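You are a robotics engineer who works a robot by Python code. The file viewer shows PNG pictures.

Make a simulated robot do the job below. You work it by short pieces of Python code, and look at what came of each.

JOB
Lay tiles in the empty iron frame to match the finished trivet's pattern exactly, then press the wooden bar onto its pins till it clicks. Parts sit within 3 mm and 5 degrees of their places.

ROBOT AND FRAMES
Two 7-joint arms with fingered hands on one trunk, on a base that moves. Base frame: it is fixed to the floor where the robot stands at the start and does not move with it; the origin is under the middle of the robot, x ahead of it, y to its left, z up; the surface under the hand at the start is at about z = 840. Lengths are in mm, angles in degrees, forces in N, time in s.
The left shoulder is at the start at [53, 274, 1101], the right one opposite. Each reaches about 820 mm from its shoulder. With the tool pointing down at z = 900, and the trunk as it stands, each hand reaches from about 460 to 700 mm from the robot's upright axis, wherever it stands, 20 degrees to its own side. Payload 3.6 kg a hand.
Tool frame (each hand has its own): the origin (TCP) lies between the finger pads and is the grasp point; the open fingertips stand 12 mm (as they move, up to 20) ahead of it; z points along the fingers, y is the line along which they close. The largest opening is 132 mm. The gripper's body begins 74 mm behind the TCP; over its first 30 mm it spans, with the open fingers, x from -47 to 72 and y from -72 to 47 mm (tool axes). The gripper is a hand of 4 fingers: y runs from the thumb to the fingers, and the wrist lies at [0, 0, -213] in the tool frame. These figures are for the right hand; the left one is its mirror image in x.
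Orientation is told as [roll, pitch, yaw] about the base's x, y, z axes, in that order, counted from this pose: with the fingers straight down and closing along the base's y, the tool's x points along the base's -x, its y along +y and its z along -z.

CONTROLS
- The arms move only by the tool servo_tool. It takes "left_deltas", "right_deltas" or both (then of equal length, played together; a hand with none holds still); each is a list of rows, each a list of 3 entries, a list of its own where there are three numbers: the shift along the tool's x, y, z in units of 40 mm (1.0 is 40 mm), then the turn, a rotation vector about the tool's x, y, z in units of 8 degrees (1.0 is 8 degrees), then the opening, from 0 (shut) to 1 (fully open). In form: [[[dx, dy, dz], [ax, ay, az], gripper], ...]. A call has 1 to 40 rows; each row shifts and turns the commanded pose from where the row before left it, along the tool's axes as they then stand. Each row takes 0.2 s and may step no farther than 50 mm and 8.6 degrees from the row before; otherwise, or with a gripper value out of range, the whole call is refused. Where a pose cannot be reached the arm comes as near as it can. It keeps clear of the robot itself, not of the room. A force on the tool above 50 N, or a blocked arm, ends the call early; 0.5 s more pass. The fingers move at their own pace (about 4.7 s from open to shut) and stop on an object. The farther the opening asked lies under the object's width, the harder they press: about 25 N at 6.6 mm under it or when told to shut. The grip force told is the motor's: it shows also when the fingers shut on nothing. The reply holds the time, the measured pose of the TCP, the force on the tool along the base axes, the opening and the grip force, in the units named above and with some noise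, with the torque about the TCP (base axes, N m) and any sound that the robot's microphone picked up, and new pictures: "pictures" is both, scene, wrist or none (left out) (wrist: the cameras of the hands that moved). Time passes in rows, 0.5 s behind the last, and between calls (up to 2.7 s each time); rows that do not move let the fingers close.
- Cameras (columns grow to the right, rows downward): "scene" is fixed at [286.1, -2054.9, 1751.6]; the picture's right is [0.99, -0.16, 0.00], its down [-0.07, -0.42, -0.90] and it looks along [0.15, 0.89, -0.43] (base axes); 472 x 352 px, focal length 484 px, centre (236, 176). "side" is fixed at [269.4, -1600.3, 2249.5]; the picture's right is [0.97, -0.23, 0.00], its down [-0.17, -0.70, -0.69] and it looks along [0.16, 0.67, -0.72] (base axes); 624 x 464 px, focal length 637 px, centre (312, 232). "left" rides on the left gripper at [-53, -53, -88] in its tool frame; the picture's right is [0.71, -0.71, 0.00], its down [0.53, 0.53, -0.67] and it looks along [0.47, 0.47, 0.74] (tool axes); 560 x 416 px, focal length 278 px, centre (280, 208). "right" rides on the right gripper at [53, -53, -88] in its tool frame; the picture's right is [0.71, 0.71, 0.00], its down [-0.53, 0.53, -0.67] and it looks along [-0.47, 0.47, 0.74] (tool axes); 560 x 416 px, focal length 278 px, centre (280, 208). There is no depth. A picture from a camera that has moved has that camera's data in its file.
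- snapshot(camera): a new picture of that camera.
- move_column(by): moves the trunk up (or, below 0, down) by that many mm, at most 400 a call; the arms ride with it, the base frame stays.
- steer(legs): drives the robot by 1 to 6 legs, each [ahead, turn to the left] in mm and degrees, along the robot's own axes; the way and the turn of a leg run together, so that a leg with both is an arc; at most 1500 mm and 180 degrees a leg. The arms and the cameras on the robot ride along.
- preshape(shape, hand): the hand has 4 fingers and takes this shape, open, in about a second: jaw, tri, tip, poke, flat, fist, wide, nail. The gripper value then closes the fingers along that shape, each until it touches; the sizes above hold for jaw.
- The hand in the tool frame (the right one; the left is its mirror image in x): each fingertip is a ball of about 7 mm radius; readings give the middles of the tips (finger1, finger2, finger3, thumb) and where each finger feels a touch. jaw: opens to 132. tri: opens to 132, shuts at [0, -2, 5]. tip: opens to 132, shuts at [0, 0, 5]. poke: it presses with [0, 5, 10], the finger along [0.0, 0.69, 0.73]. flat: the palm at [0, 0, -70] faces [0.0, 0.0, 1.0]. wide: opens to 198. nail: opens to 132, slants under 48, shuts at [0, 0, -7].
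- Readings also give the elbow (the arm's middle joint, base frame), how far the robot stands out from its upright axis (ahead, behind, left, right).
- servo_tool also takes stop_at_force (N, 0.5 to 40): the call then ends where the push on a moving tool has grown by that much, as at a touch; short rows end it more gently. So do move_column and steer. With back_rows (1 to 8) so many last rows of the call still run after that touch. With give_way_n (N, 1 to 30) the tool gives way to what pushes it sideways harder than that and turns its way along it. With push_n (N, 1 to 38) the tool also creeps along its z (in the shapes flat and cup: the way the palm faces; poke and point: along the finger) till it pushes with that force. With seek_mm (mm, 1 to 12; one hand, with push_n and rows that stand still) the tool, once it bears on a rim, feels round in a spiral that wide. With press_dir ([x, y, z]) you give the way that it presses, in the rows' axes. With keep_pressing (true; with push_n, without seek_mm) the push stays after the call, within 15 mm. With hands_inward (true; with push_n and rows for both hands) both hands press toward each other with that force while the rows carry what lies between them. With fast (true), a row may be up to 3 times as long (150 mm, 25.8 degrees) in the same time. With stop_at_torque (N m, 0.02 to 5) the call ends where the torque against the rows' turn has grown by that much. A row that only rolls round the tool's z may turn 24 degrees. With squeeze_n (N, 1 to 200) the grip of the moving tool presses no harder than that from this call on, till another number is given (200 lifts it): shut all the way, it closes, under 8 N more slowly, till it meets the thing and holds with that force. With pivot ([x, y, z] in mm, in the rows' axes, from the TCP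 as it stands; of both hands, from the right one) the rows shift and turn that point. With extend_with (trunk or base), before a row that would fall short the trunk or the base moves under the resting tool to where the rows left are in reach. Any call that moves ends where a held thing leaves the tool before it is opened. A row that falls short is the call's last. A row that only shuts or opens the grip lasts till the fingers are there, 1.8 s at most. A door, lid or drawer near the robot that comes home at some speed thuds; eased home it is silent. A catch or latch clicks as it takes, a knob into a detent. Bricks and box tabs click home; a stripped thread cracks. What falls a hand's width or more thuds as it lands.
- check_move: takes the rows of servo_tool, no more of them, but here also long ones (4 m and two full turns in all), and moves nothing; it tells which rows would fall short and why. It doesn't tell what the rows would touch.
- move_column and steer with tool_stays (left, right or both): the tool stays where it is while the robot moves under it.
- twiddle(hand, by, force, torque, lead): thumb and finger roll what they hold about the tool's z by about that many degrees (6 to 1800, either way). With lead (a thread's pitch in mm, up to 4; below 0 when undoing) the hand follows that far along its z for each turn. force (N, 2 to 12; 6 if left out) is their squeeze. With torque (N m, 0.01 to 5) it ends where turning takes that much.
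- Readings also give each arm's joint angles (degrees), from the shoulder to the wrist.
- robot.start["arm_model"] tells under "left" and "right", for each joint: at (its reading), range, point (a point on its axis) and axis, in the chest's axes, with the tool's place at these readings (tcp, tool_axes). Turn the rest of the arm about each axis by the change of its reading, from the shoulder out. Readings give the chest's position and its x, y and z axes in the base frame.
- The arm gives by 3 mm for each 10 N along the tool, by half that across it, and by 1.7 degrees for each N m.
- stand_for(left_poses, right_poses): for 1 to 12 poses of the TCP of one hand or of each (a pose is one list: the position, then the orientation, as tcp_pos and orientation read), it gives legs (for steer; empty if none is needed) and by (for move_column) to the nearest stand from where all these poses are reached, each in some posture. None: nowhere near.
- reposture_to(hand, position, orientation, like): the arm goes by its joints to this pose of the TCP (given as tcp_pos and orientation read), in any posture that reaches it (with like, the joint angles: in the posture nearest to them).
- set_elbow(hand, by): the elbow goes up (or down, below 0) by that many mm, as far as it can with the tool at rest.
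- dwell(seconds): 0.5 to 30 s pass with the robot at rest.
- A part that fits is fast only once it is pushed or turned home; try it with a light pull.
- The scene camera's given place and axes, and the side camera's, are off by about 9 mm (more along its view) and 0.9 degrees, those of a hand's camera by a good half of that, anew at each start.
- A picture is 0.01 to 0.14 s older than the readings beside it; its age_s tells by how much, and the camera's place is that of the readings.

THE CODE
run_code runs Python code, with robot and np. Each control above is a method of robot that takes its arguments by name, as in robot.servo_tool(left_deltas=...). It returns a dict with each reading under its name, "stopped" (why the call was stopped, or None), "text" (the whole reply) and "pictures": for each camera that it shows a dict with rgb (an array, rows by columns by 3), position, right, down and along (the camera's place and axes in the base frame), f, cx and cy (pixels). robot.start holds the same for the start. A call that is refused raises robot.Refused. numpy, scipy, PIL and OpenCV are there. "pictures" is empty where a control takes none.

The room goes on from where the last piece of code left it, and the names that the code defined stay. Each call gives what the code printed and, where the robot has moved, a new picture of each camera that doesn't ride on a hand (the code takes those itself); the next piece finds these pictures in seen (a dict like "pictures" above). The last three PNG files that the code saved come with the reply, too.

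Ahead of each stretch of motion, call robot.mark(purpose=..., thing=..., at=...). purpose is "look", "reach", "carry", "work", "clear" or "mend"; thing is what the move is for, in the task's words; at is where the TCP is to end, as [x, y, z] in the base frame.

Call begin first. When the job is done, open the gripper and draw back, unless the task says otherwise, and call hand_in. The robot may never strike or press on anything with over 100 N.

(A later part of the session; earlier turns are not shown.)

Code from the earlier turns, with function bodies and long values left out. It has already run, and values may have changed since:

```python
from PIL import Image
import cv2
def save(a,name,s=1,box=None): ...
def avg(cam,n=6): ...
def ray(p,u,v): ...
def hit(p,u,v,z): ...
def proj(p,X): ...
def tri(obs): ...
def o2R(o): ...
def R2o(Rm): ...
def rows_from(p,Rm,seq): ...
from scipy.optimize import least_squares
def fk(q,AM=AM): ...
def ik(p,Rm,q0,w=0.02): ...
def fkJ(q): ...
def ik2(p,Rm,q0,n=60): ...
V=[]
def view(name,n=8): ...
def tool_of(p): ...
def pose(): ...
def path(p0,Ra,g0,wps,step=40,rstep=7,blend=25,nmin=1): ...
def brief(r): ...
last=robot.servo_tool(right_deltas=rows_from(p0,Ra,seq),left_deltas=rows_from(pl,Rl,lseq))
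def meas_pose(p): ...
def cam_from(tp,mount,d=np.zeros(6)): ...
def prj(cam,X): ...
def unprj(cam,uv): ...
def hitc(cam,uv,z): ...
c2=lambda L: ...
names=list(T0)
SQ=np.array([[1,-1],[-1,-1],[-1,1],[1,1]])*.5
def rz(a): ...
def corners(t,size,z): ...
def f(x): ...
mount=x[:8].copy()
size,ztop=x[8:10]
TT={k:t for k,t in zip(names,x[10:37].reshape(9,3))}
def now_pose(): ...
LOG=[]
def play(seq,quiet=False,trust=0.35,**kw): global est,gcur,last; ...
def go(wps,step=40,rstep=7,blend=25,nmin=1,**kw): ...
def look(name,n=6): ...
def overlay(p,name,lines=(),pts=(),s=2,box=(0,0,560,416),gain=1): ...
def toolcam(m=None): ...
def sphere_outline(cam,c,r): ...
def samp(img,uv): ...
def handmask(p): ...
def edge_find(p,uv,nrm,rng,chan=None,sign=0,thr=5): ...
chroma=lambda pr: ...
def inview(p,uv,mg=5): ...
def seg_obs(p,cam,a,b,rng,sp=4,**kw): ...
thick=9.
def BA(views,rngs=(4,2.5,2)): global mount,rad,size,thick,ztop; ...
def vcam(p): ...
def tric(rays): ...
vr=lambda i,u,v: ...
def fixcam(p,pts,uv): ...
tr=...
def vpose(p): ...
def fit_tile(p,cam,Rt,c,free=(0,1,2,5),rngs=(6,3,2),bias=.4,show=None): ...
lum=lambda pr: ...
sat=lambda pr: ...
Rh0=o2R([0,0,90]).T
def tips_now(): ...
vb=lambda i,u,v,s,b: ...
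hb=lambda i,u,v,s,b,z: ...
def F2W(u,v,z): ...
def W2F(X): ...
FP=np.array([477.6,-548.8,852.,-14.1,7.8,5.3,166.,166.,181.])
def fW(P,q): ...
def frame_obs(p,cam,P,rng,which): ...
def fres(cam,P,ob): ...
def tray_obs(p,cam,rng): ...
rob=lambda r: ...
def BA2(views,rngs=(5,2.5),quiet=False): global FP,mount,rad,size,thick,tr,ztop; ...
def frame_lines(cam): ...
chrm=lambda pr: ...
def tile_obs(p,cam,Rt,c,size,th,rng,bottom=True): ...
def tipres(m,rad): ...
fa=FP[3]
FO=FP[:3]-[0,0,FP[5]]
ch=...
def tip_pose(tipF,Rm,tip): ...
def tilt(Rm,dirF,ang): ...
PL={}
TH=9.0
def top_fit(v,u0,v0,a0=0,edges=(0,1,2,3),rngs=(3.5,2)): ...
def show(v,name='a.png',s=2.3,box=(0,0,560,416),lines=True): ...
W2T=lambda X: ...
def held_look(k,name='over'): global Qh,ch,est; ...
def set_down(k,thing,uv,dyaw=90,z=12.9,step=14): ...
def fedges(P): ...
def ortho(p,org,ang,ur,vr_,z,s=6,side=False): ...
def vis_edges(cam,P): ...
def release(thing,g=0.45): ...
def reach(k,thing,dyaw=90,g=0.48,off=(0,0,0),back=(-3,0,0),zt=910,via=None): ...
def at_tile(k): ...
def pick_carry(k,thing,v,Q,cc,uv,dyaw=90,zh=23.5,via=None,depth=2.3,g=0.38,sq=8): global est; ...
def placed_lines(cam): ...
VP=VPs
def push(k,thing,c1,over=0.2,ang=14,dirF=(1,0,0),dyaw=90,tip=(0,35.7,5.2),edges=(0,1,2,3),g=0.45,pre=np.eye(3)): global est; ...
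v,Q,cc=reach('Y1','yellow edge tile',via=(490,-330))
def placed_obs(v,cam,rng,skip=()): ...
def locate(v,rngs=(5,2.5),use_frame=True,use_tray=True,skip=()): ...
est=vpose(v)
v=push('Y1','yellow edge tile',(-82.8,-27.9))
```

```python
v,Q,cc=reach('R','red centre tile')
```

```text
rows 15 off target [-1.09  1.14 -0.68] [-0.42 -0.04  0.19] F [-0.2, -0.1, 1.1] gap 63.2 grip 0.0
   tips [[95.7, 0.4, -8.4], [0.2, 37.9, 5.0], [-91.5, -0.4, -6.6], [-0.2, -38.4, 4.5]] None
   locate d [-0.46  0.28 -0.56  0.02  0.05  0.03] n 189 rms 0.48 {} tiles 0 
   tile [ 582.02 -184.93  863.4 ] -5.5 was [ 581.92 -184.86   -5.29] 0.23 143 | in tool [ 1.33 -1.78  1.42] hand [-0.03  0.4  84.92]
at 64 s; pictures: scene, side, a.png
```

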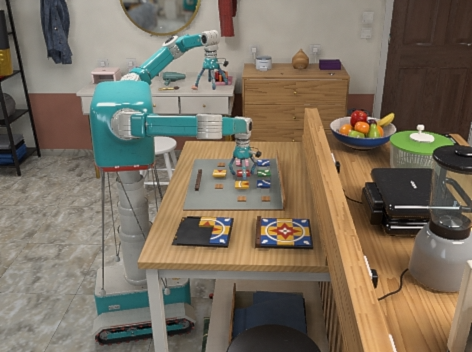

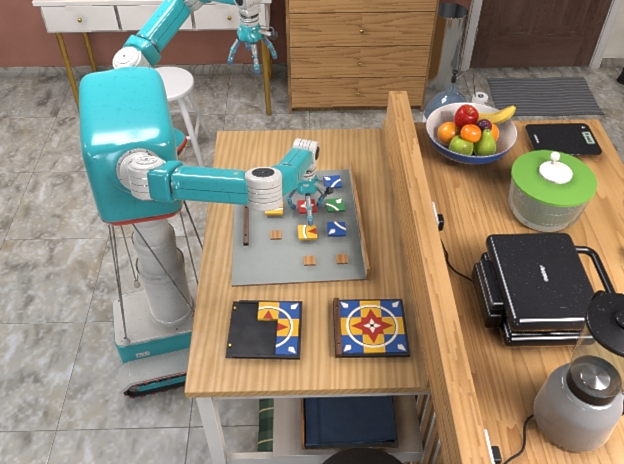

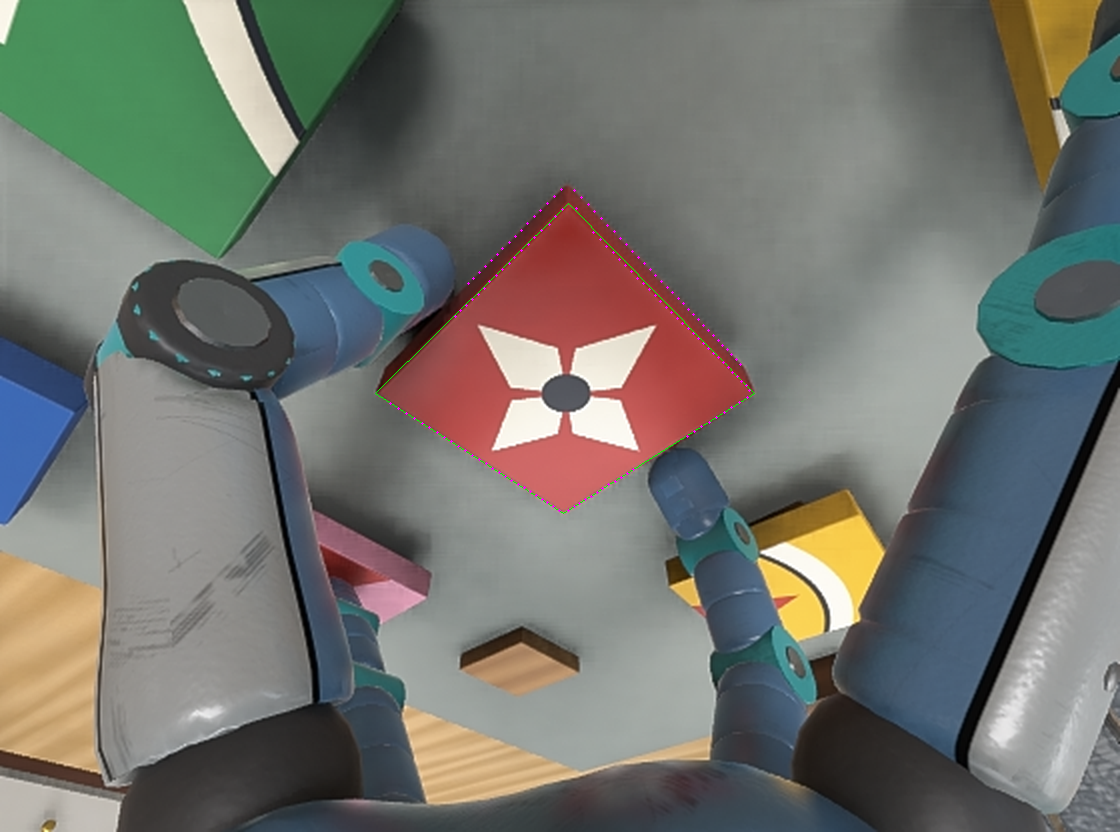

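```python
v=pick_carry('R','red centre tile',v,Q,cc,(-121,-84.2),g=0.35,sq=10,depth=2.5,zh=25)
```

```text
rows 18 off target [-0.36 -0.11 -1.15] [ 0.32 -0.2  -0.23] F [0.8, 0.0, -0.4] gap 50.4 grip 9.7
   tips [[74.5, 0.6, 3.3], [0.1, 31.6, 4.9], [-76.9, 0.6, 4.6], [0.6, -31.4, 5.6]] [None, [-0.6, 27.8, 5.1], None, [0.2, -26.3, 4.8]]
   in hand [0.23 0.32 1.8 ] [-0.41 -0.07 -0.02] 0.12 122
   locate d [-0.42 -1.24  0.19 -0.03  0.02  0.  ] n 80 rms 0.39 {'lf': (11, -0.13), 'ro': (4, -0.08), 'ri': (5, -0.05), 'lo': (9, 0.09), 'fr': (19, 0.05), 'li': (8, -0.02)} tiles 18 0.25
   tcp F [-121.42  -85.7    24.04] tile F [-121.74  -85.92   22.24] yaw,pitch,roll [-0.21  0.3   0.39]
at 69 s; pictures: scene, side, a.png
```

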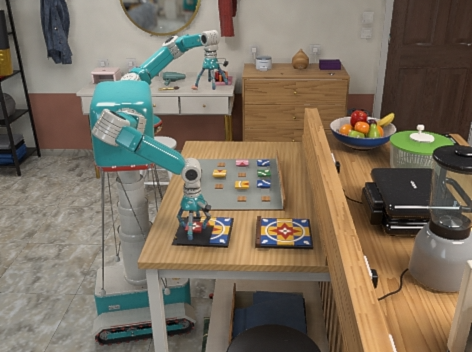

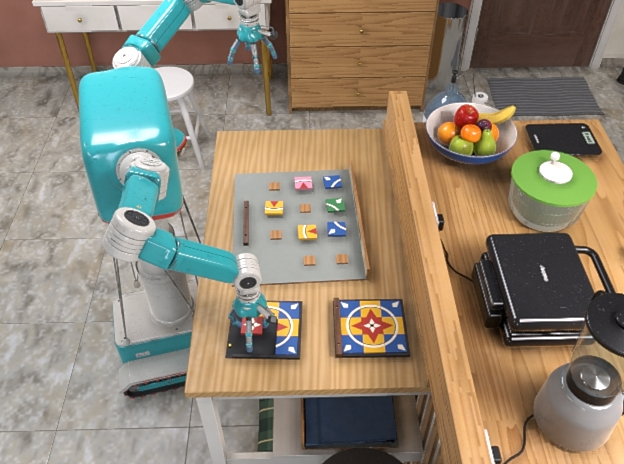

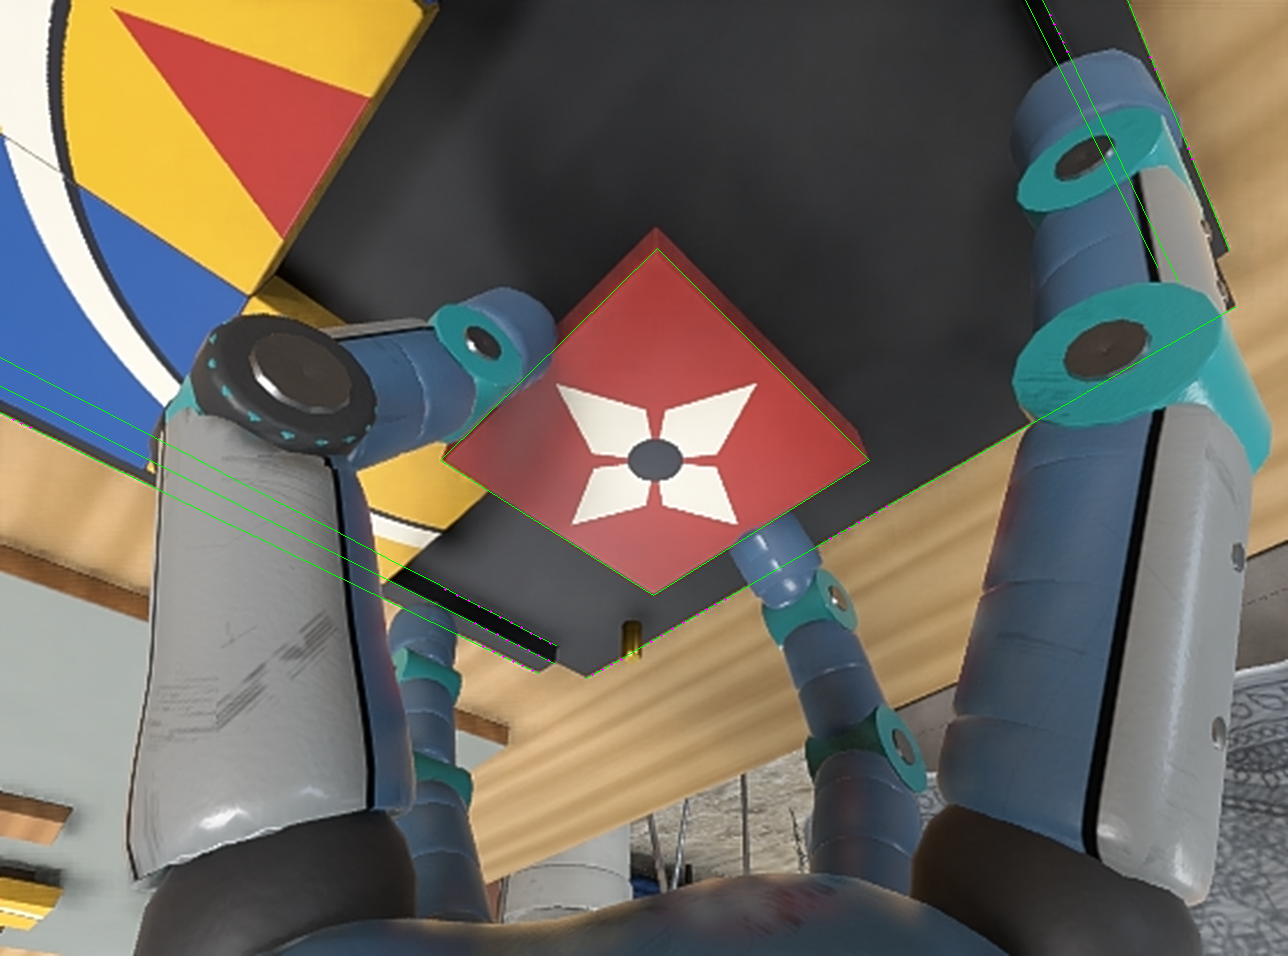

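```python
def down_ok(): return not last['stopped'] and W2F(est[0]+est[1]@ch)[2]<12.6 and np.linalg.norm(last['right_contact_force'])<3.5
v=set_down('R','red centre tile',(-121,-84.8),z=13.2,step=10)
if down_ok(): v=push('R','red centre tile',(-82.8,-83.6))
```

```text
rows 3 off target [0.33 1.81 0.37] [-0.06  0.02  0.04] F [-0.2, -0.6, 0.1] gap 50.6 grip 10.0
   tips [[74.5, 0.6, 3.3], [0.1, 31.6, 4.9], [-75.8, 0.0, 3.9], [0.6, -31.4, 5.6]] [None, [-0.3, 27.8, 6.0], None, [-0.3, -27.2, 4.9]]
   in hand [0.24 0.15 1.78] [-0.57 -0.06 -0.05] 0.08 119
   locate d [ 0.24 -1.13 -0.29 -0.02  0.    0.02] n 84 rms 0.36 {'lf': (8, -0.15), 'ro': (20, -0.02), 'ri': (3, 0.08), 'lo': (4, 0.11), 'fr': (18, 0.03), 'li': (7, -0.02)} tiles 18 0.29
   tcp F [-120.29  -83.77   13.28] tile F [-120.44  -84.01   11.5 ] yaw,pitch,roll [ 0.09  0.58 -0.03]
   rows 12 off target [-0.73  0.6  -0.6 ] [ 0.22 -0.08  0.13] F [0.0, 0.5, 0.0] gap 59.1 grip 0.0
   tips [[92.0, -0.1, -5.5], [0.2, 36.8, 5.5], [-96.2, -0.5, -10.2], [-0.5, -36.3, 5.6]] None [71.9, 123.2, -106.3, 113.7, -84.4, 40.3, 18.3]
   locate d [ 0.58 -0.73  0.75  0.02  0.02 -0.02] n 124 rms 0.31 {'lf': (12, -0.07), 'ro': (1, -0.12), 'ri': (10, -0.07), 'lo': (21, 0.14), 'fr': (8, 0.01), 'li': (14, -0.02), 'bo': (25, -0.02)} tiles 27 0.28
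   placed R [-83.52 -84.44  -0.76] {0: (32, 0.1), 1: (17, 0.1), 2: (20, 0.22), 3: (21, 0.41)} finger [-115.77  -84.07    9.25]
at 74 s; pictures: scene, side, a.png
```

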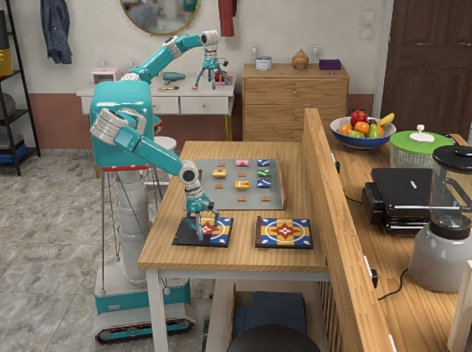

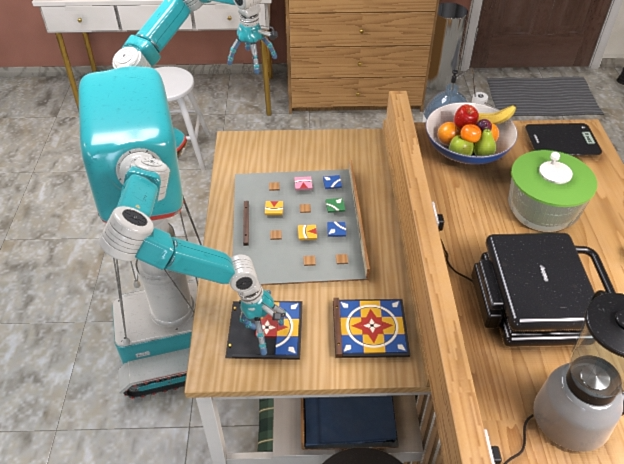

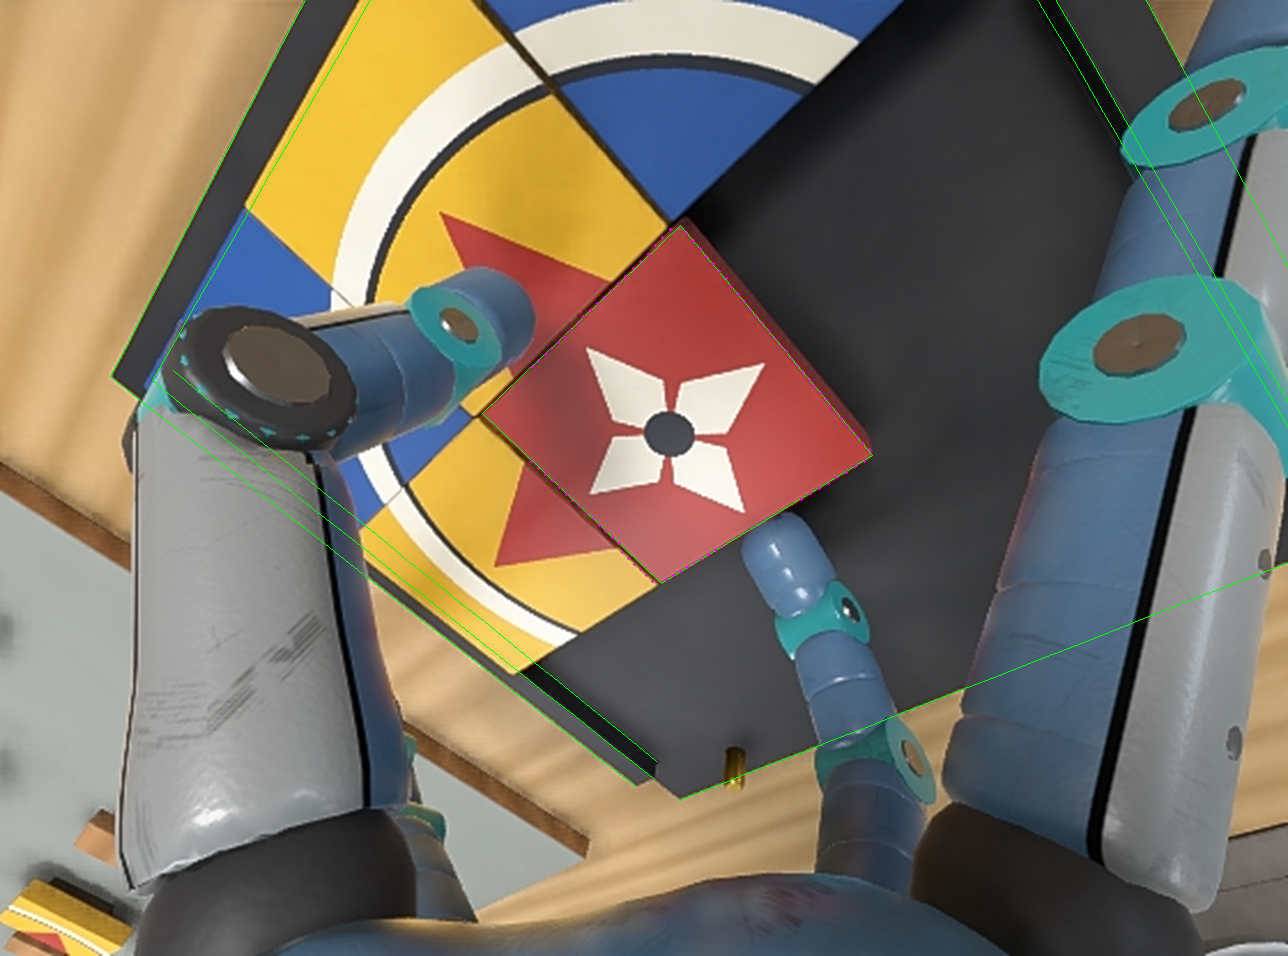

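```python
v,Q,cc=reach('Y2','yellow edge tile',off=(1,-.5,0))
```

```text
rows 16 off target [ 0.57  0.67 -3.14] [-0.29  0.08 -0.17] F [-0.1, 0.5, 0.2] gap 62.2 grip 0.1
   tips [[92.0, -0.1, -5.5], [0.1, 37.6, 4.2], [-96.2, -0.5, -10.2], [0.1, -37.5, 6.0]] None
   locate d [-0.45  0.63 -0.01  0.02  0.01 -0.01] n 188 rms 0.28 {} tiles 0 
   tile [ 479.19 -169.01  863.29] -13.37 was [ 479.18 -168.99  -13.43] 0.08 163 | in tool [ 1.06  0.89 -0.39] hand [ 0.02  0.28 76.38]
at 78 s; pictures: scene, side, a.png
```

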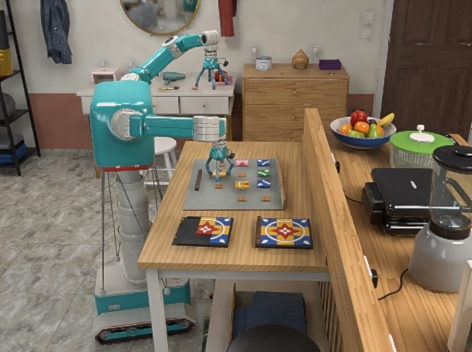

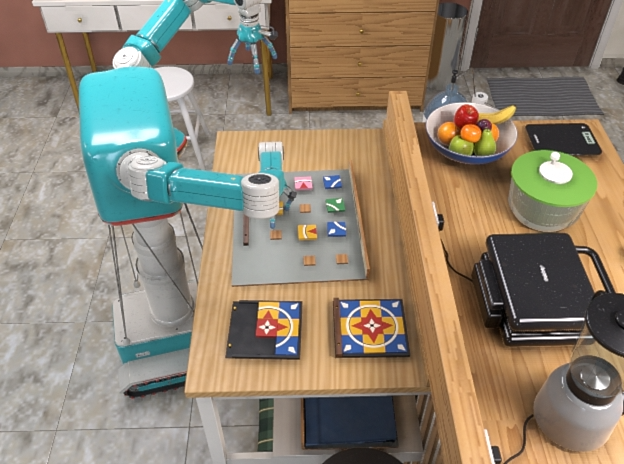

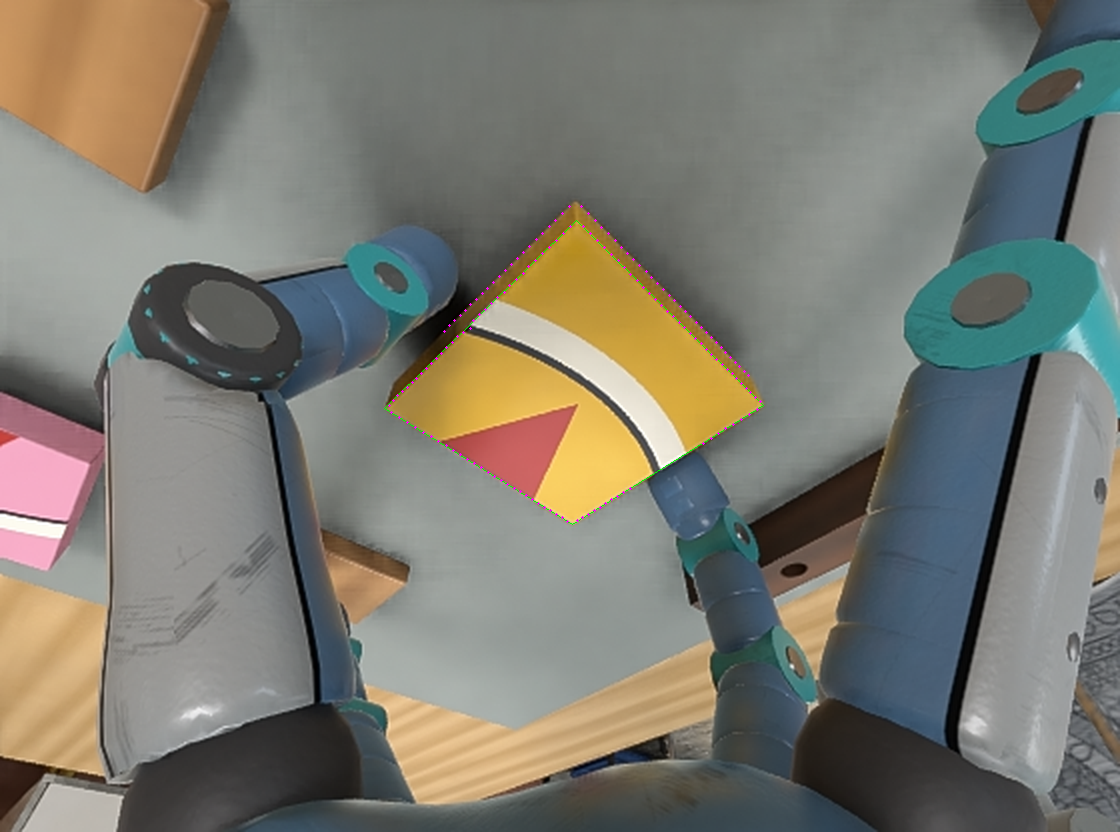

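```python
print(pose()[0],V[-1]['position'])
V.pop();v,Q,cc=at_tile('Y2');print(v['position'],v['age_s'])
for tg,m,r in LOG[-12:]: print(r['t'],r['chest position'],r['trunk travel left (down, up)'],(m[0]-tg[0]).round(1),r['right_joint angles'])
```

```text
[ 480.11 -168.74  862.63] [ 519.3 -232.3  951.2]
   tips [[92.0, -0.1, -5.5], [0.1, 37.6, 4.2], [-96.2, -0.5, -10.2], [0.1, -37.5, 6.0]] None
   locate d [-0.45  0.62 -0.01  0.02  0.01 -0.01] n 187 rms 0.27 {} tiles 0 
   tile [ 479.19 -169.01  863.29] -13.37 was [ 479.18 -168.99  -13.43] 0.08 163 | in tool [ 1.06  0.89 -0.38] hand [ 0.02  0.28 76.38]
[ 519.3 -232.3  951.2] 0.039
43.5 [90.1, -0.7, 1125.4] [-403.0, 273.0] [-0.8 -0.5  0.3] [75.0, 112.3, -109.7, 90.6, -67.8, 56.6, -0.2]
44.1 [89.8, -0.6, 1125.4] [-403.0, 273.0] [-39.3  10.3  -8.4] [74.9, 113.9, -109.5, 92.7, -69.0, 54.1, 0.6]
47.1 [90.1, -0.7, 1125.4] [-403.0, 273.0] [ 0.9  1.8 -0.3] [74.1, 114.6, -108.5, 93.5, -69.4, 42.8, 1.0]
51.5 [89.3, 0.2, 1121.9] [-403.0, 273.0] [-0.1  0.2  0.7] [93.6, 36.4, -91.4, 102.1, -87.1, 71.8, 97.6]
56.3 [88.7, 0.6, 1123.8] [-403.0, 273.0] [ 2.2 -0.4 -1.5] [70.4, 116.7, -98.0, 116.2, -81.2, 57.9, 26.4]
57.4 [88.8, 0.6, 1123.8] [-403.0, 273.0] [-0.7 -0.  -0.1] [69.4, 116.1, -98.8, 116.4, -82.1, 56.1, 27.0]
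60.6 [88.8, -1.4, 1125.7] [-403.0, 273.0] [-0.3 -0.6  0.6] [73.6, 121.3, -104.5, 122.1, -94.5, 43.2, 34.1]
64.1 [89.3, -1.4, 1125.5] [-403.0, 273.0] [-1.1  1.1 -0.7] [87.5, 50.3, -90.6, 92.9, -85.4, 72.6, 66.0]
68.9 [86.8, 1.0, 1126.4] [-403.0, 273.0] [-0.4 -0.1 -1.1] [73.6, 122.3, -105.8, 111.6, -77.8, 55.9, 14.0]
70.0 [86.7, 1.1, 1126.4] [-403.0, 273.0] [0.3 1.8 0.4] [72.6, 120.8, -106.6, 111.4, -78.8, 54.0, 14.9]
73.9 [86.7, 1.1, 1126.4] [-403.0, 273.0] [-0.7  0.6 -0.6] [71.9, 123.2, -106.3, 113.7, -84.4, 40.3, 18.3]
77.6 [88.2, -0.0, 1125.5] [-403.0, 273.0] [ 0.6  0.7 -3.1] [86.1, 55.2, -89.6, 116.6, -92.3, 72.7, 94.3]
at 78 s; pictures: a.png
```

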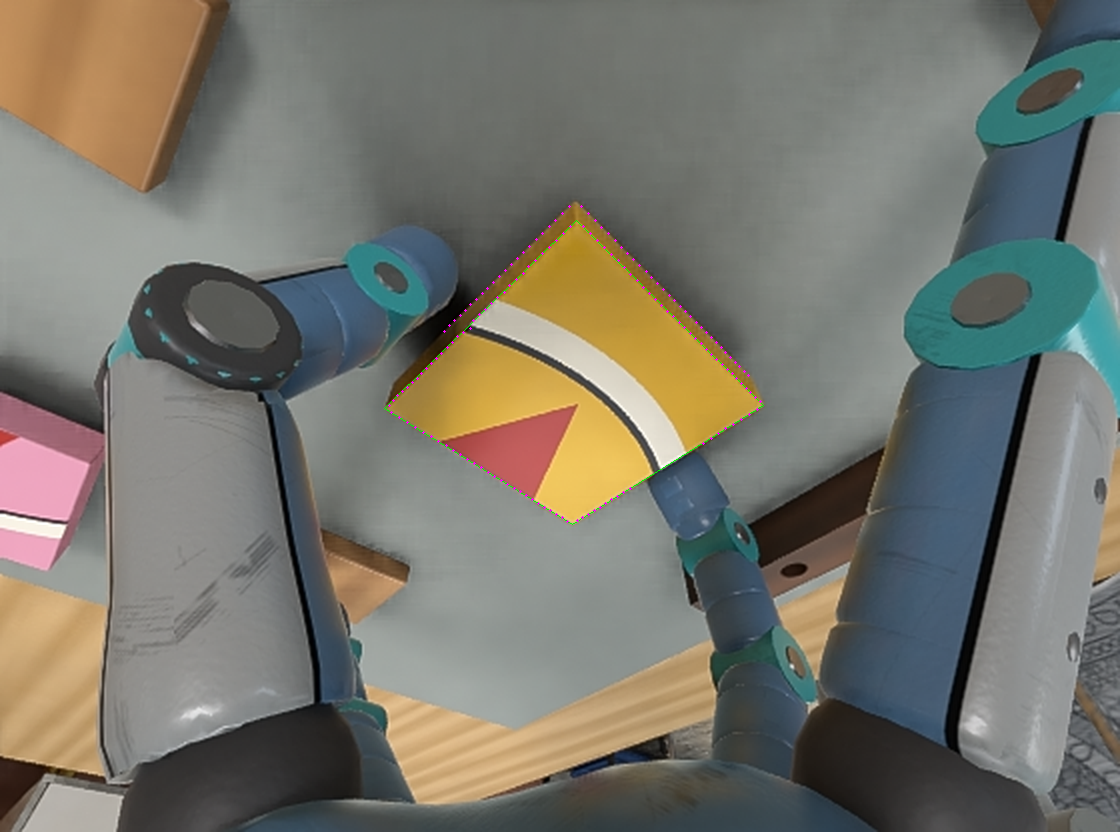

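```python
v=pick_carry('Y2','yellow edge tile',v,Q,cc,(-122,-138.5),g=0.35,sq=10,depth=2.1,zh=24.5)
```

```text
rows 19 off target [ 0.47 -1.73  0.21] [-0.21  0.12  0.05] F [-0.2, 0.1, -0.8] gap 51.5 grip 10.3
   tips [[85.6, 0.3, 0.9], [1.2, 32.9, 4.8], [-75.8, 0.3, 4.0], [0.2, -30.7, 5.1]] [None, [0.3, 29.5, 5.3], None, [0.1, -26.2, 4.9]]
   in hand [-0.21  1.07  1.15] [0.24 0.45 0.09] 0.1 125
   locate d [-0.13 -0.15 -0.51  0.02 -0.01  0.04] n 105 rms 0.23 {'ri': (54, -0.02), 'fr': (30, -0.02)} tiles 15 -0.04
   tcp F [-121.2  -140.24   24.2 ] tile F [-122.27 -140.03   23.06] yaw,pitch,roll [ 0.   -0.18 -0.66]
at 82 s; pictures: scene, side, a.png
```

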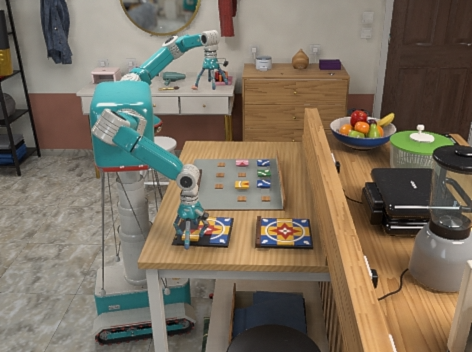

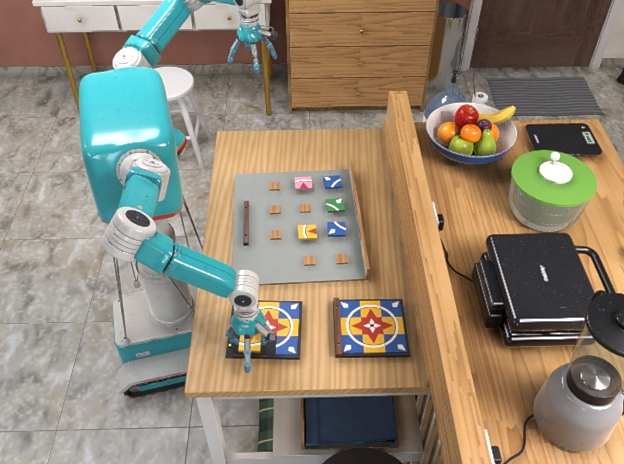

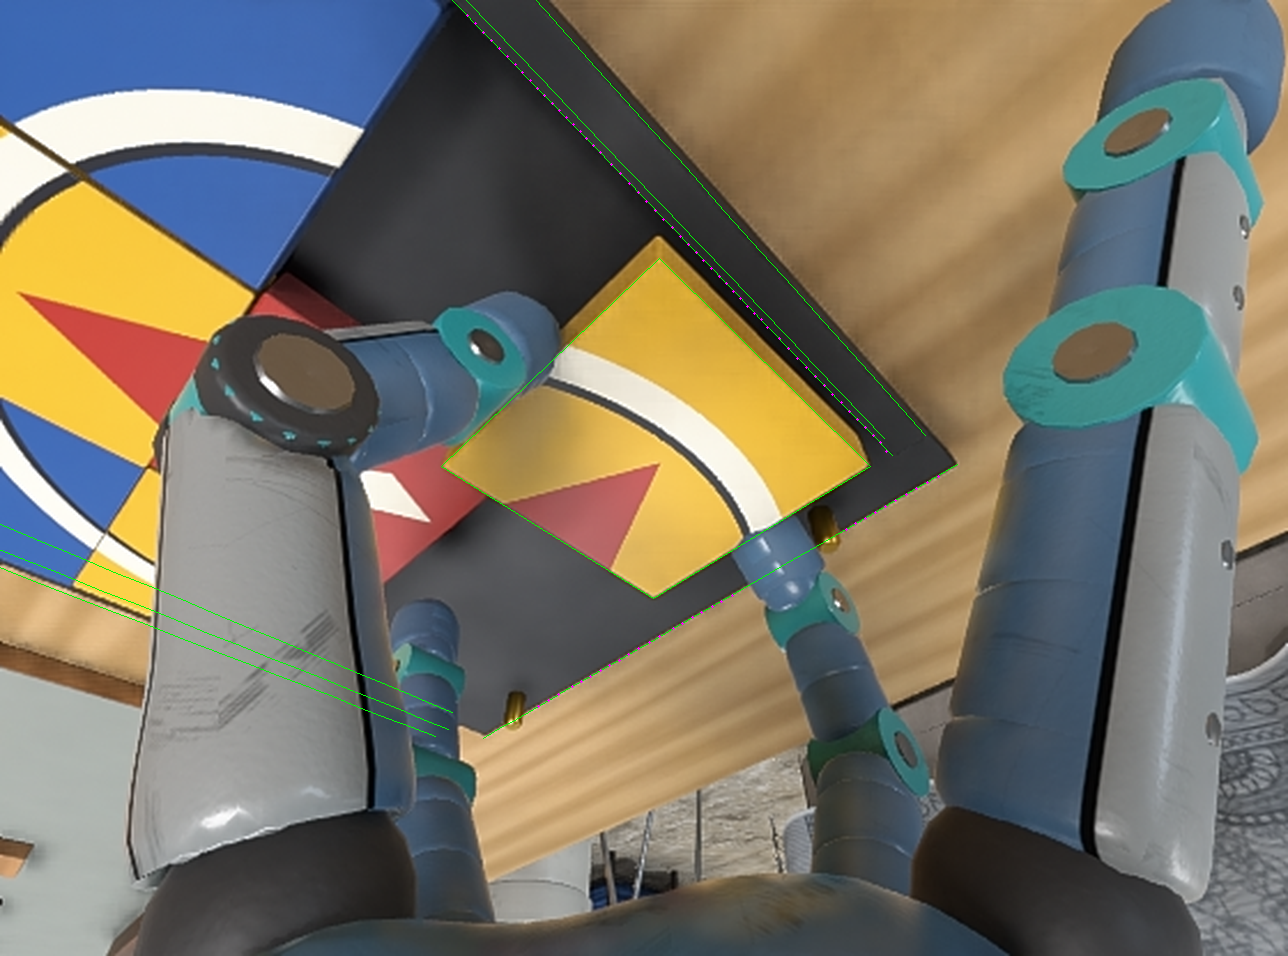

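```python
v=set_down('Y2','yellow edge tile',(-122.8,-140.0),z=13.1,step=8)
```

```text
rows 4 off target [ 1.05  0.84 -0.09] [ 0.28  0.02 -0.08] F [-0.7, -0.8, 0.2] gap 51.5 grip 10.1
   tips [[85.6, 0.3, 0.9], [1.2, 32.9, 4.8], [-75.8, 0.3, 4.0], [0.2, -30.7, 5.1]] [None, [0.4, 29.4, 4.6], None, [-0.3, -25.9, 4.7]]
   in hand [-1.5   2.42  4.18] [-0.24 -3.05  0.01] 0.1 117
   locate d [-0.43 -1.02  0.04  0.03  0.01  0.01] n 73 rms 0.36 {'ri': (31, 0.02), 'fr': (31, 0.03)} tiles 5 0.17
   tcp F [-121.09 -140.23   13.05] tile F [-123.52 -138.7     8.89] yaw,pitch,roll [-0.    0.34  3.35]
at 84 s; pictures: scene, side, a.png
```

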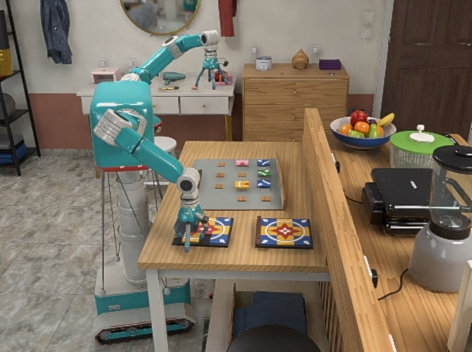

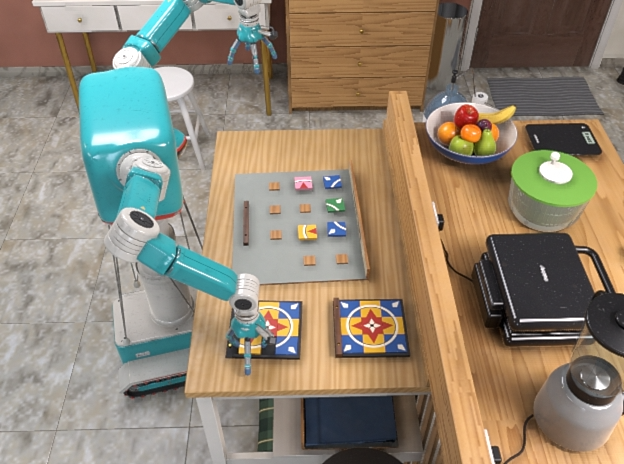

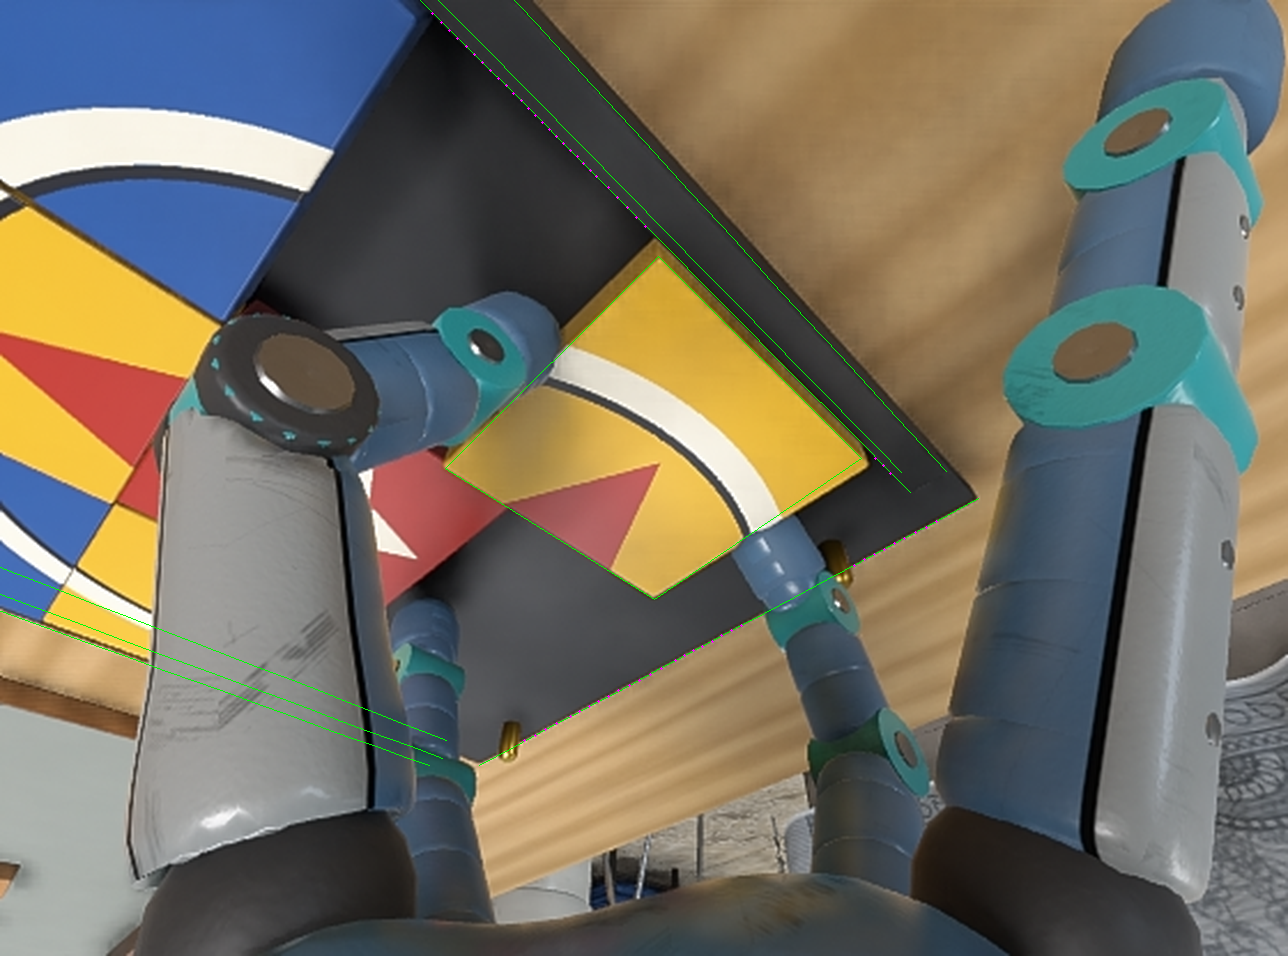

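```python
ch=np.array([-0.21,1.07,1.15]);Qh=Rh0
v=push('Y2','yellow edge tile',(-82.8,-139.6),over=0.5)
```

```text
rows 12 off target [-0.37  1.43  0.8 ] [-0.03 -0.21  0.17] F [-1.5, -0.3, -0.5] gap 59.8 grip 0.0
   tips [[90.3, 0.3, -4.7], [1.2, 36.5, 4.9], [-95.3, -0.3, -8.1], [-0.3, -35.8, 5.0]] [None, [-0.4, 30.4, 7.3], None, None] [73.6, 123.8, -110.9, 103.8, -73.5, 39.6, 1.8]
   locate d [-0.13 -0.88  0.01  0.03  0.   -0.01] n 92 rms 0.30 {'lf': (6, -0.25), 'ri': (10, -0.15), 'lo': (4, 0.2), 'fr': (16, 0.03), 'li': (6, 0.15), 'bo': (27, 0.01)} tiles 17 0.07
   placed Y2 [ -83.27 -139.44   -0.37] {0: (27, 0.09), 1: (18, 0.24), 2: (25, 0.43), 3: (17, 0.2)} finger [-115.92 -139.55    9.8 ]
at 87 s; pictures: scene, side, a.png
```

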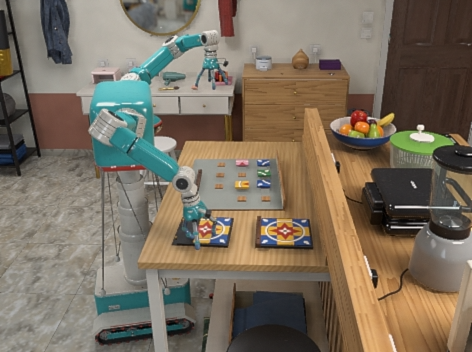

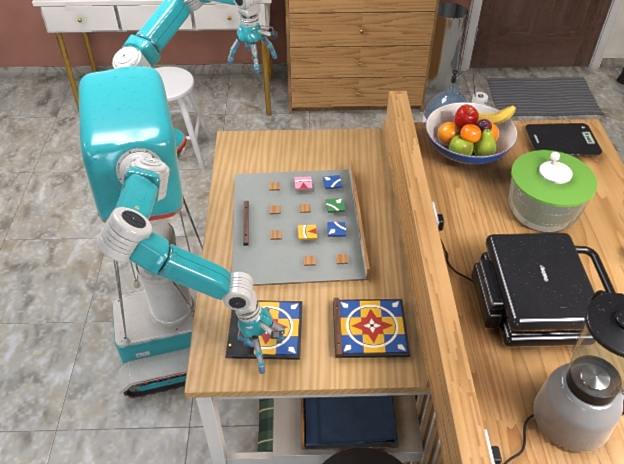

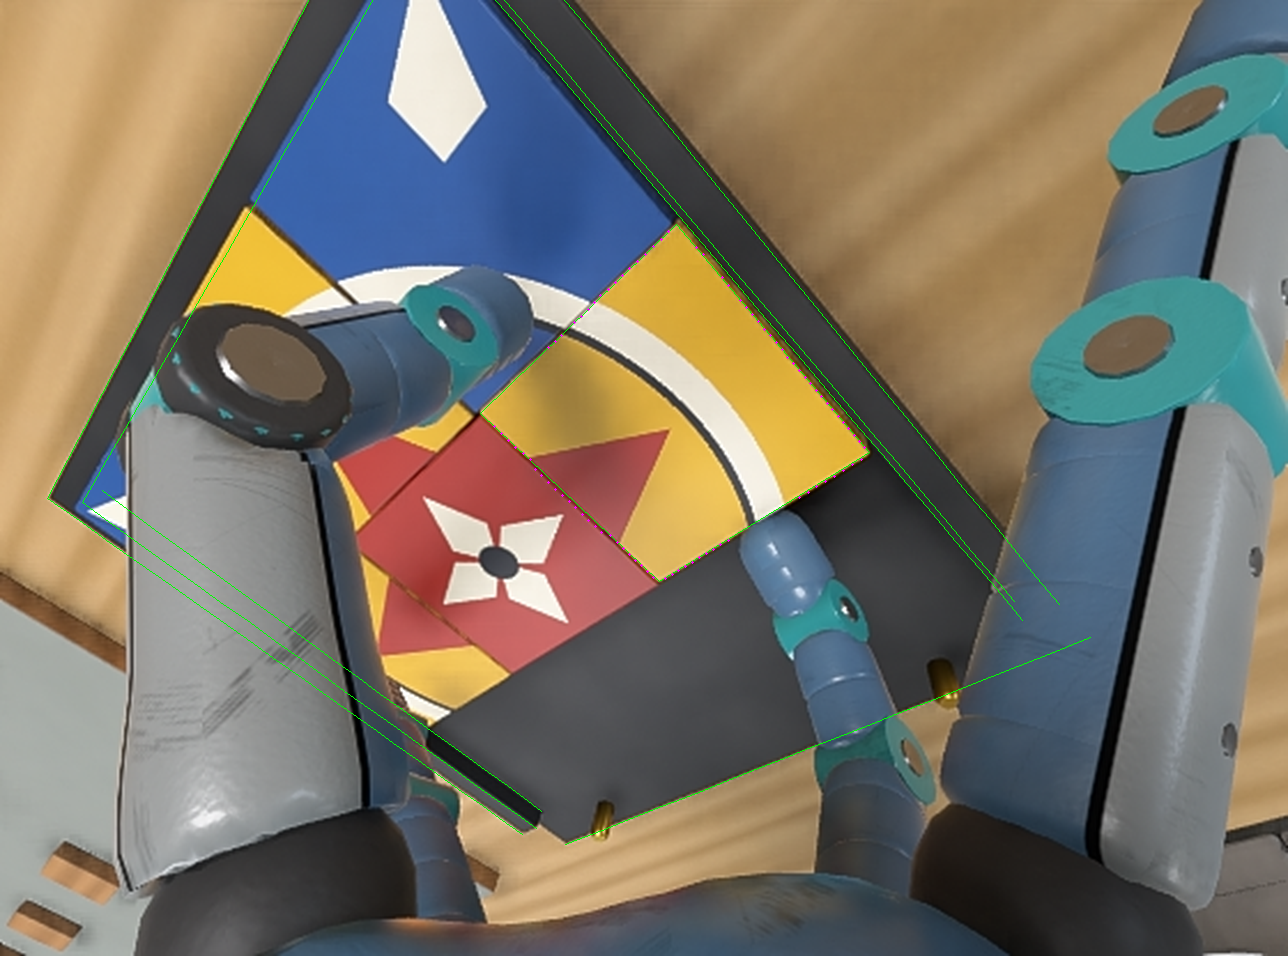

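```python
VN={p['name']:p for p in V};print(list(VN))
def pin_pts(x,i):
    u,vv=(x[0],x[1]) if i==0 else (x[2],x[3]);r,h=x[4],x[5]
    th=np.linspace(0,2*np.pi,24,endpoint=False)
    prof=[(r,0)]+[(r*np.cos(a),h-r+r*np.sin(a)) for a in np.linspace(0,np.pi/2,6)]
    return np.array([F2W(u+q*np.cos(t),vv+q*np.sin(t),z) for q,z in prof for t in th])
def pin_outline(cam,x,i):
    uv=prj(cam,pin_pts(x,i));h=cv2.convexHull(uv.astype(np.float32))[:,0];return np.r_[h,h[:1]]
PIN=np.array([-176.2,-24.3,-176.2,-143.3,2.75,13.])
pv=[('overF',0),('overY4',0),('downY4',0),('overB2',0),('downR',0),('pushR',0),('downY2',0),('pushY1',0),('overB2',1),('downB2',1),('overY2',1),('pushY2',1)]
def pin_sheet():
    ims=[]
    for n,i in pv:
        p=VN[n];o=pin_outline(vcam(p),PIN,i);c=o.mean(0).round().astype(int)
        overlay(p,'/tmp/t.bmp',[o],s=8,box=(c[0]-18,c[1]-20,c[0]+18,c[1]+16),gain=1.3);ims.append(np.array(Image.open('/tmp/t.bmp')))
    Image.fromarray(np.vstack([np.hstack(ims[j:j+4]) for j in (0,4,8)])).save('a.png')
pin_sheet()
```

```text
['start', 'stand', 'way1', 'preB4', 'atB4', 'gripB4', 'overF', 'downB4', 'relB4', 'pushB4', 'atY4', 'overY4', 'downY4', 'pushY4', 'atB2', 'overB2', 'downB2', 'pushB2', 'atY1', 'overY1', 'downY1', 'pushY1', 'atR', 'overR', 'downR', 'pushR', 'atY2', 'overY2', 'downY2', 'pushY2']
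at 87 s; pictures: a.png
```

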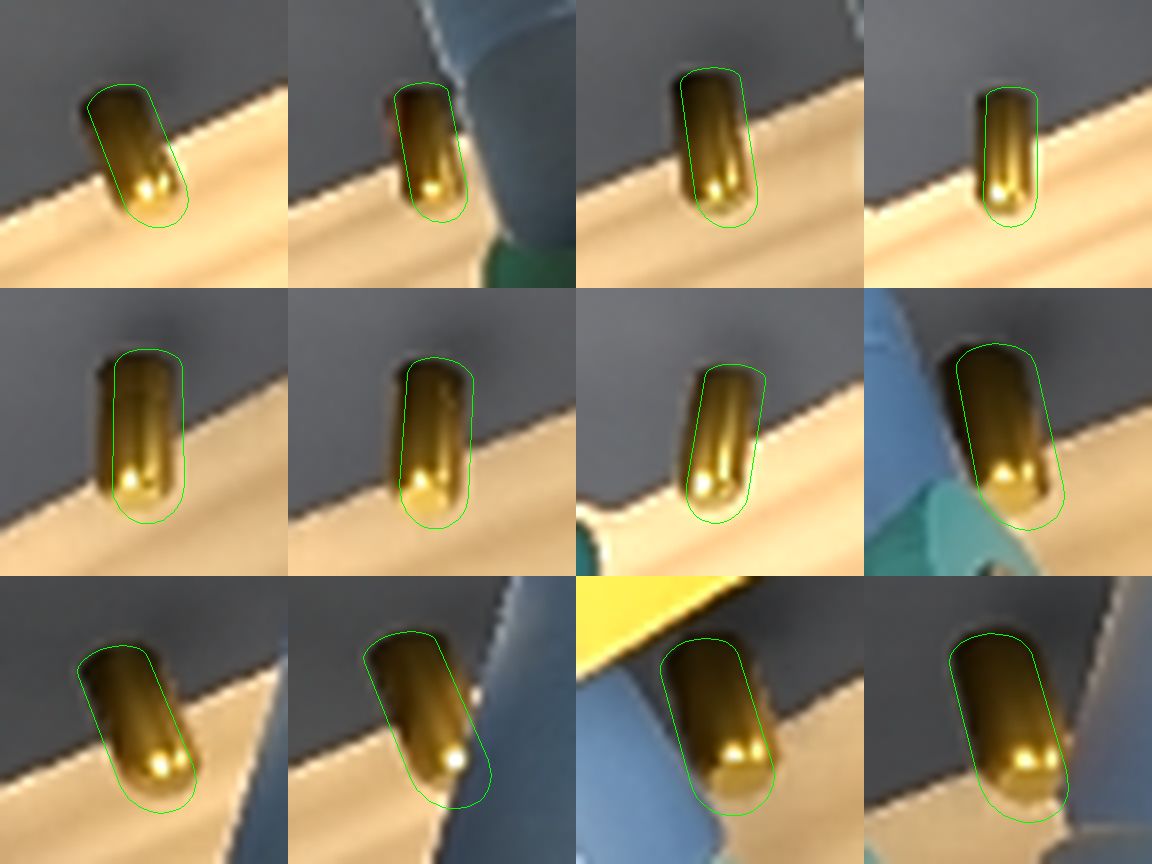

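```python
def pin_pts(x,i):
    u,vv=(x[0],x[1]) if i==0 else (x[2],x[3]);r,h=x[4],x[5]
    th=np.linspace(0,2*np.pi,24,endpoint=False)
    prof=[(r,0),(r,h-2),(r-.3,h-1),(r-1,h)]
    return FO+np.array([(u+q*np.cos(t),vv+q*np.sin(t),z) for q,z in prof for t in th])@rz(fa).T
PIN=np.array([-175.8,-23.5,-175.8,-144,3,11.])
for rng in (2,1.6):
    ob=[]
    for n,i in pv:
        p=VN[n];o=pin_outline(vcam(p),PIN,i);L=np.r_[0,np.cumsum(np.linalg.norm(np.diff(o,axis=0),axis=1))];E=[]
        for s_ in np.arange(0,L[-1],1.5):
            j=min(np.searchsorted(L,s_,side='right')-1,len(o)-2);tg=(o[j+1]-o[j])/(L[j+1]-L[j]);q=o[j]+tg*(s_-L[j])
            e=edge_find(p,q,np.array([-tg[1],tg[0]]),rng,chan=lambda pr:pr[...,2],thr=10)
            if e is not None: E.append(e)
        ob.append(E)
    def f(x):
        r=[]
        for (n,i),E in zip(pv,ob):
            o=pin_outline(vcam(VN[n]),x,i);r+=[cv2.pointPolygonTest(o,(float(e[0]),float(e[1])),True) for e in E]
        return np.array(r)
    s=least_squares(lambda y:f(PIN+y-1),np.ones(6),loss='cauchy',f_scale=.3,diff_step=.02);PIN=PIN+s.x-1;print(PIN,np.median(np.abs(s.fun)))
pin_sheet()
# bar: x,y,angle,ztop,length,width,height
BAR=np.array([385,-209.2,-9.5,862,183,16,15.])
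BOX=np.array([[sx,sy,sz] for sx in(-.5,.5) for sy in(-.5,.5) for sz in(0,-1)])
def box_obs(p,cam,Q,c,dims,rng):
    W=lambda q:c+Q@(q*dims);out=[];cl=(cam[0]-c)@Q/dims
    vis=lambda ax,val:(cl[ax]>val if val==(.5,.5,0)[ax] else cl[ax]<val)
    for i in range(8):
        for j in range(i+1,8):
            df=np.nonzero(BOX[i]!=BOX[j])[0]
            if len(df)!=1: continue
            nv=sum(vis(ax,BOX[i][ax]) for ax in range(3) if ax!=df[0])
            if nv==0 or (nv==2 and df[0]==2): continue
            ns=4 if df[0]==1 else 1
            for m in range(ns):
                a=BOX[i]+(BOX[j]-BOX[i])*m/ns;b=BOX[i]+(BOX[j]-BOX[i])*(m+1)/ns
                out+=[(a+(b-a)*s_,e,nr) for s_,e,nr in seg_obs(p,cam,W(a),W(b),rng,thr=10,sp=5 if ns>1 else 2)]
    return [np.array(z) for z in zip(*out)] if len(out)>3 else None
def box_lines(cam,Q,c,dims):
    X=c+(BOX*dims)@Q.T
    return [prj(cam,X[[i,j]]) for i in range(8) for j in range(i+1,8) if (BOX[i]!=BOX[j]).sum()==1]
bv=['start','stand','way1','preB4','atB2','atY2']
for rng in (3.5,2.5,2):
    ob=[box_obs(VN[n],vcam(VN[n]),rz(BAR[2]),BAR[[0,1,3]],BAR[[5,4,6]],rng) for n in bv]
    s=least_squares(lambda x:np.concatenate([((prj(vcam(VN[n]),x[[0,1,3]]+(o[0]*x[[5,4,6]])@rz(x[2]).T)-o[1])*o[2]).sum(1) for n,o in zip(bv,ob) if o]),BAR,loss='cauchy',f_scale=.5);BAR=s.x;print(BAR,np.median(np.abs(s.fun)))
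for n,u,v_ in [('atB2',796,565),('atB2',503,688.5),('atY2',793,570),('way1',725.5,455),('way1',625.5,556.5)]:
    print(n,(hitc(vcam(VN[n]),(u/2-.5,v_/2-.5),BAR[3])-BAR[[0,1,3]])@rz(BAR[2]))
p=VN['atB2'];th=np.linspace(0,2*np.pi,30)
overlay(p,'b.png',box_lines(vcam(p),rz(BAR[2]),BAR[[0,1,3]],BAR[[5,4,6]])+[prj(vcam(p),BAR[[0,1,3]]+np.c_[3.5*np.cos(th),sg*60+3.5*np.sin(th),0*th]@rz(BAR[2]).T) for sg in(-1,1)],s=5,box=(210,220,460,365),gain=1.5)
```

```text
[-175.97  -23.44 -176.16 -143.77    2.88   11.04] 0.18964504519652586
[-175.97  -23.43 -176.18 -143.77    2.89   11.05] 0.18318866089430597
[ 384.06 -208.2    -9.46  862.29  182.09   16.06   14.66] 0.08106175629537299
[ 384.07 -208.23   -9.46  862.3   182.12   16.07   14.65] 0.08010620314897976
[ 384.06 -208.22   -9.46  862.3   182.13   16.07   14.65] 0.079519632651501
atB2 [  0.31 -60.     0.  ]
atB2 [ 0.61 60.04  0.  ]
atY2 [ 0.5  60.11  0.  ]
way1 [  0.39 -60.11   0.  ]
way1 [ 0.49 59.86  0.  ]
at 87 s; pictures: a.png, b.png
```

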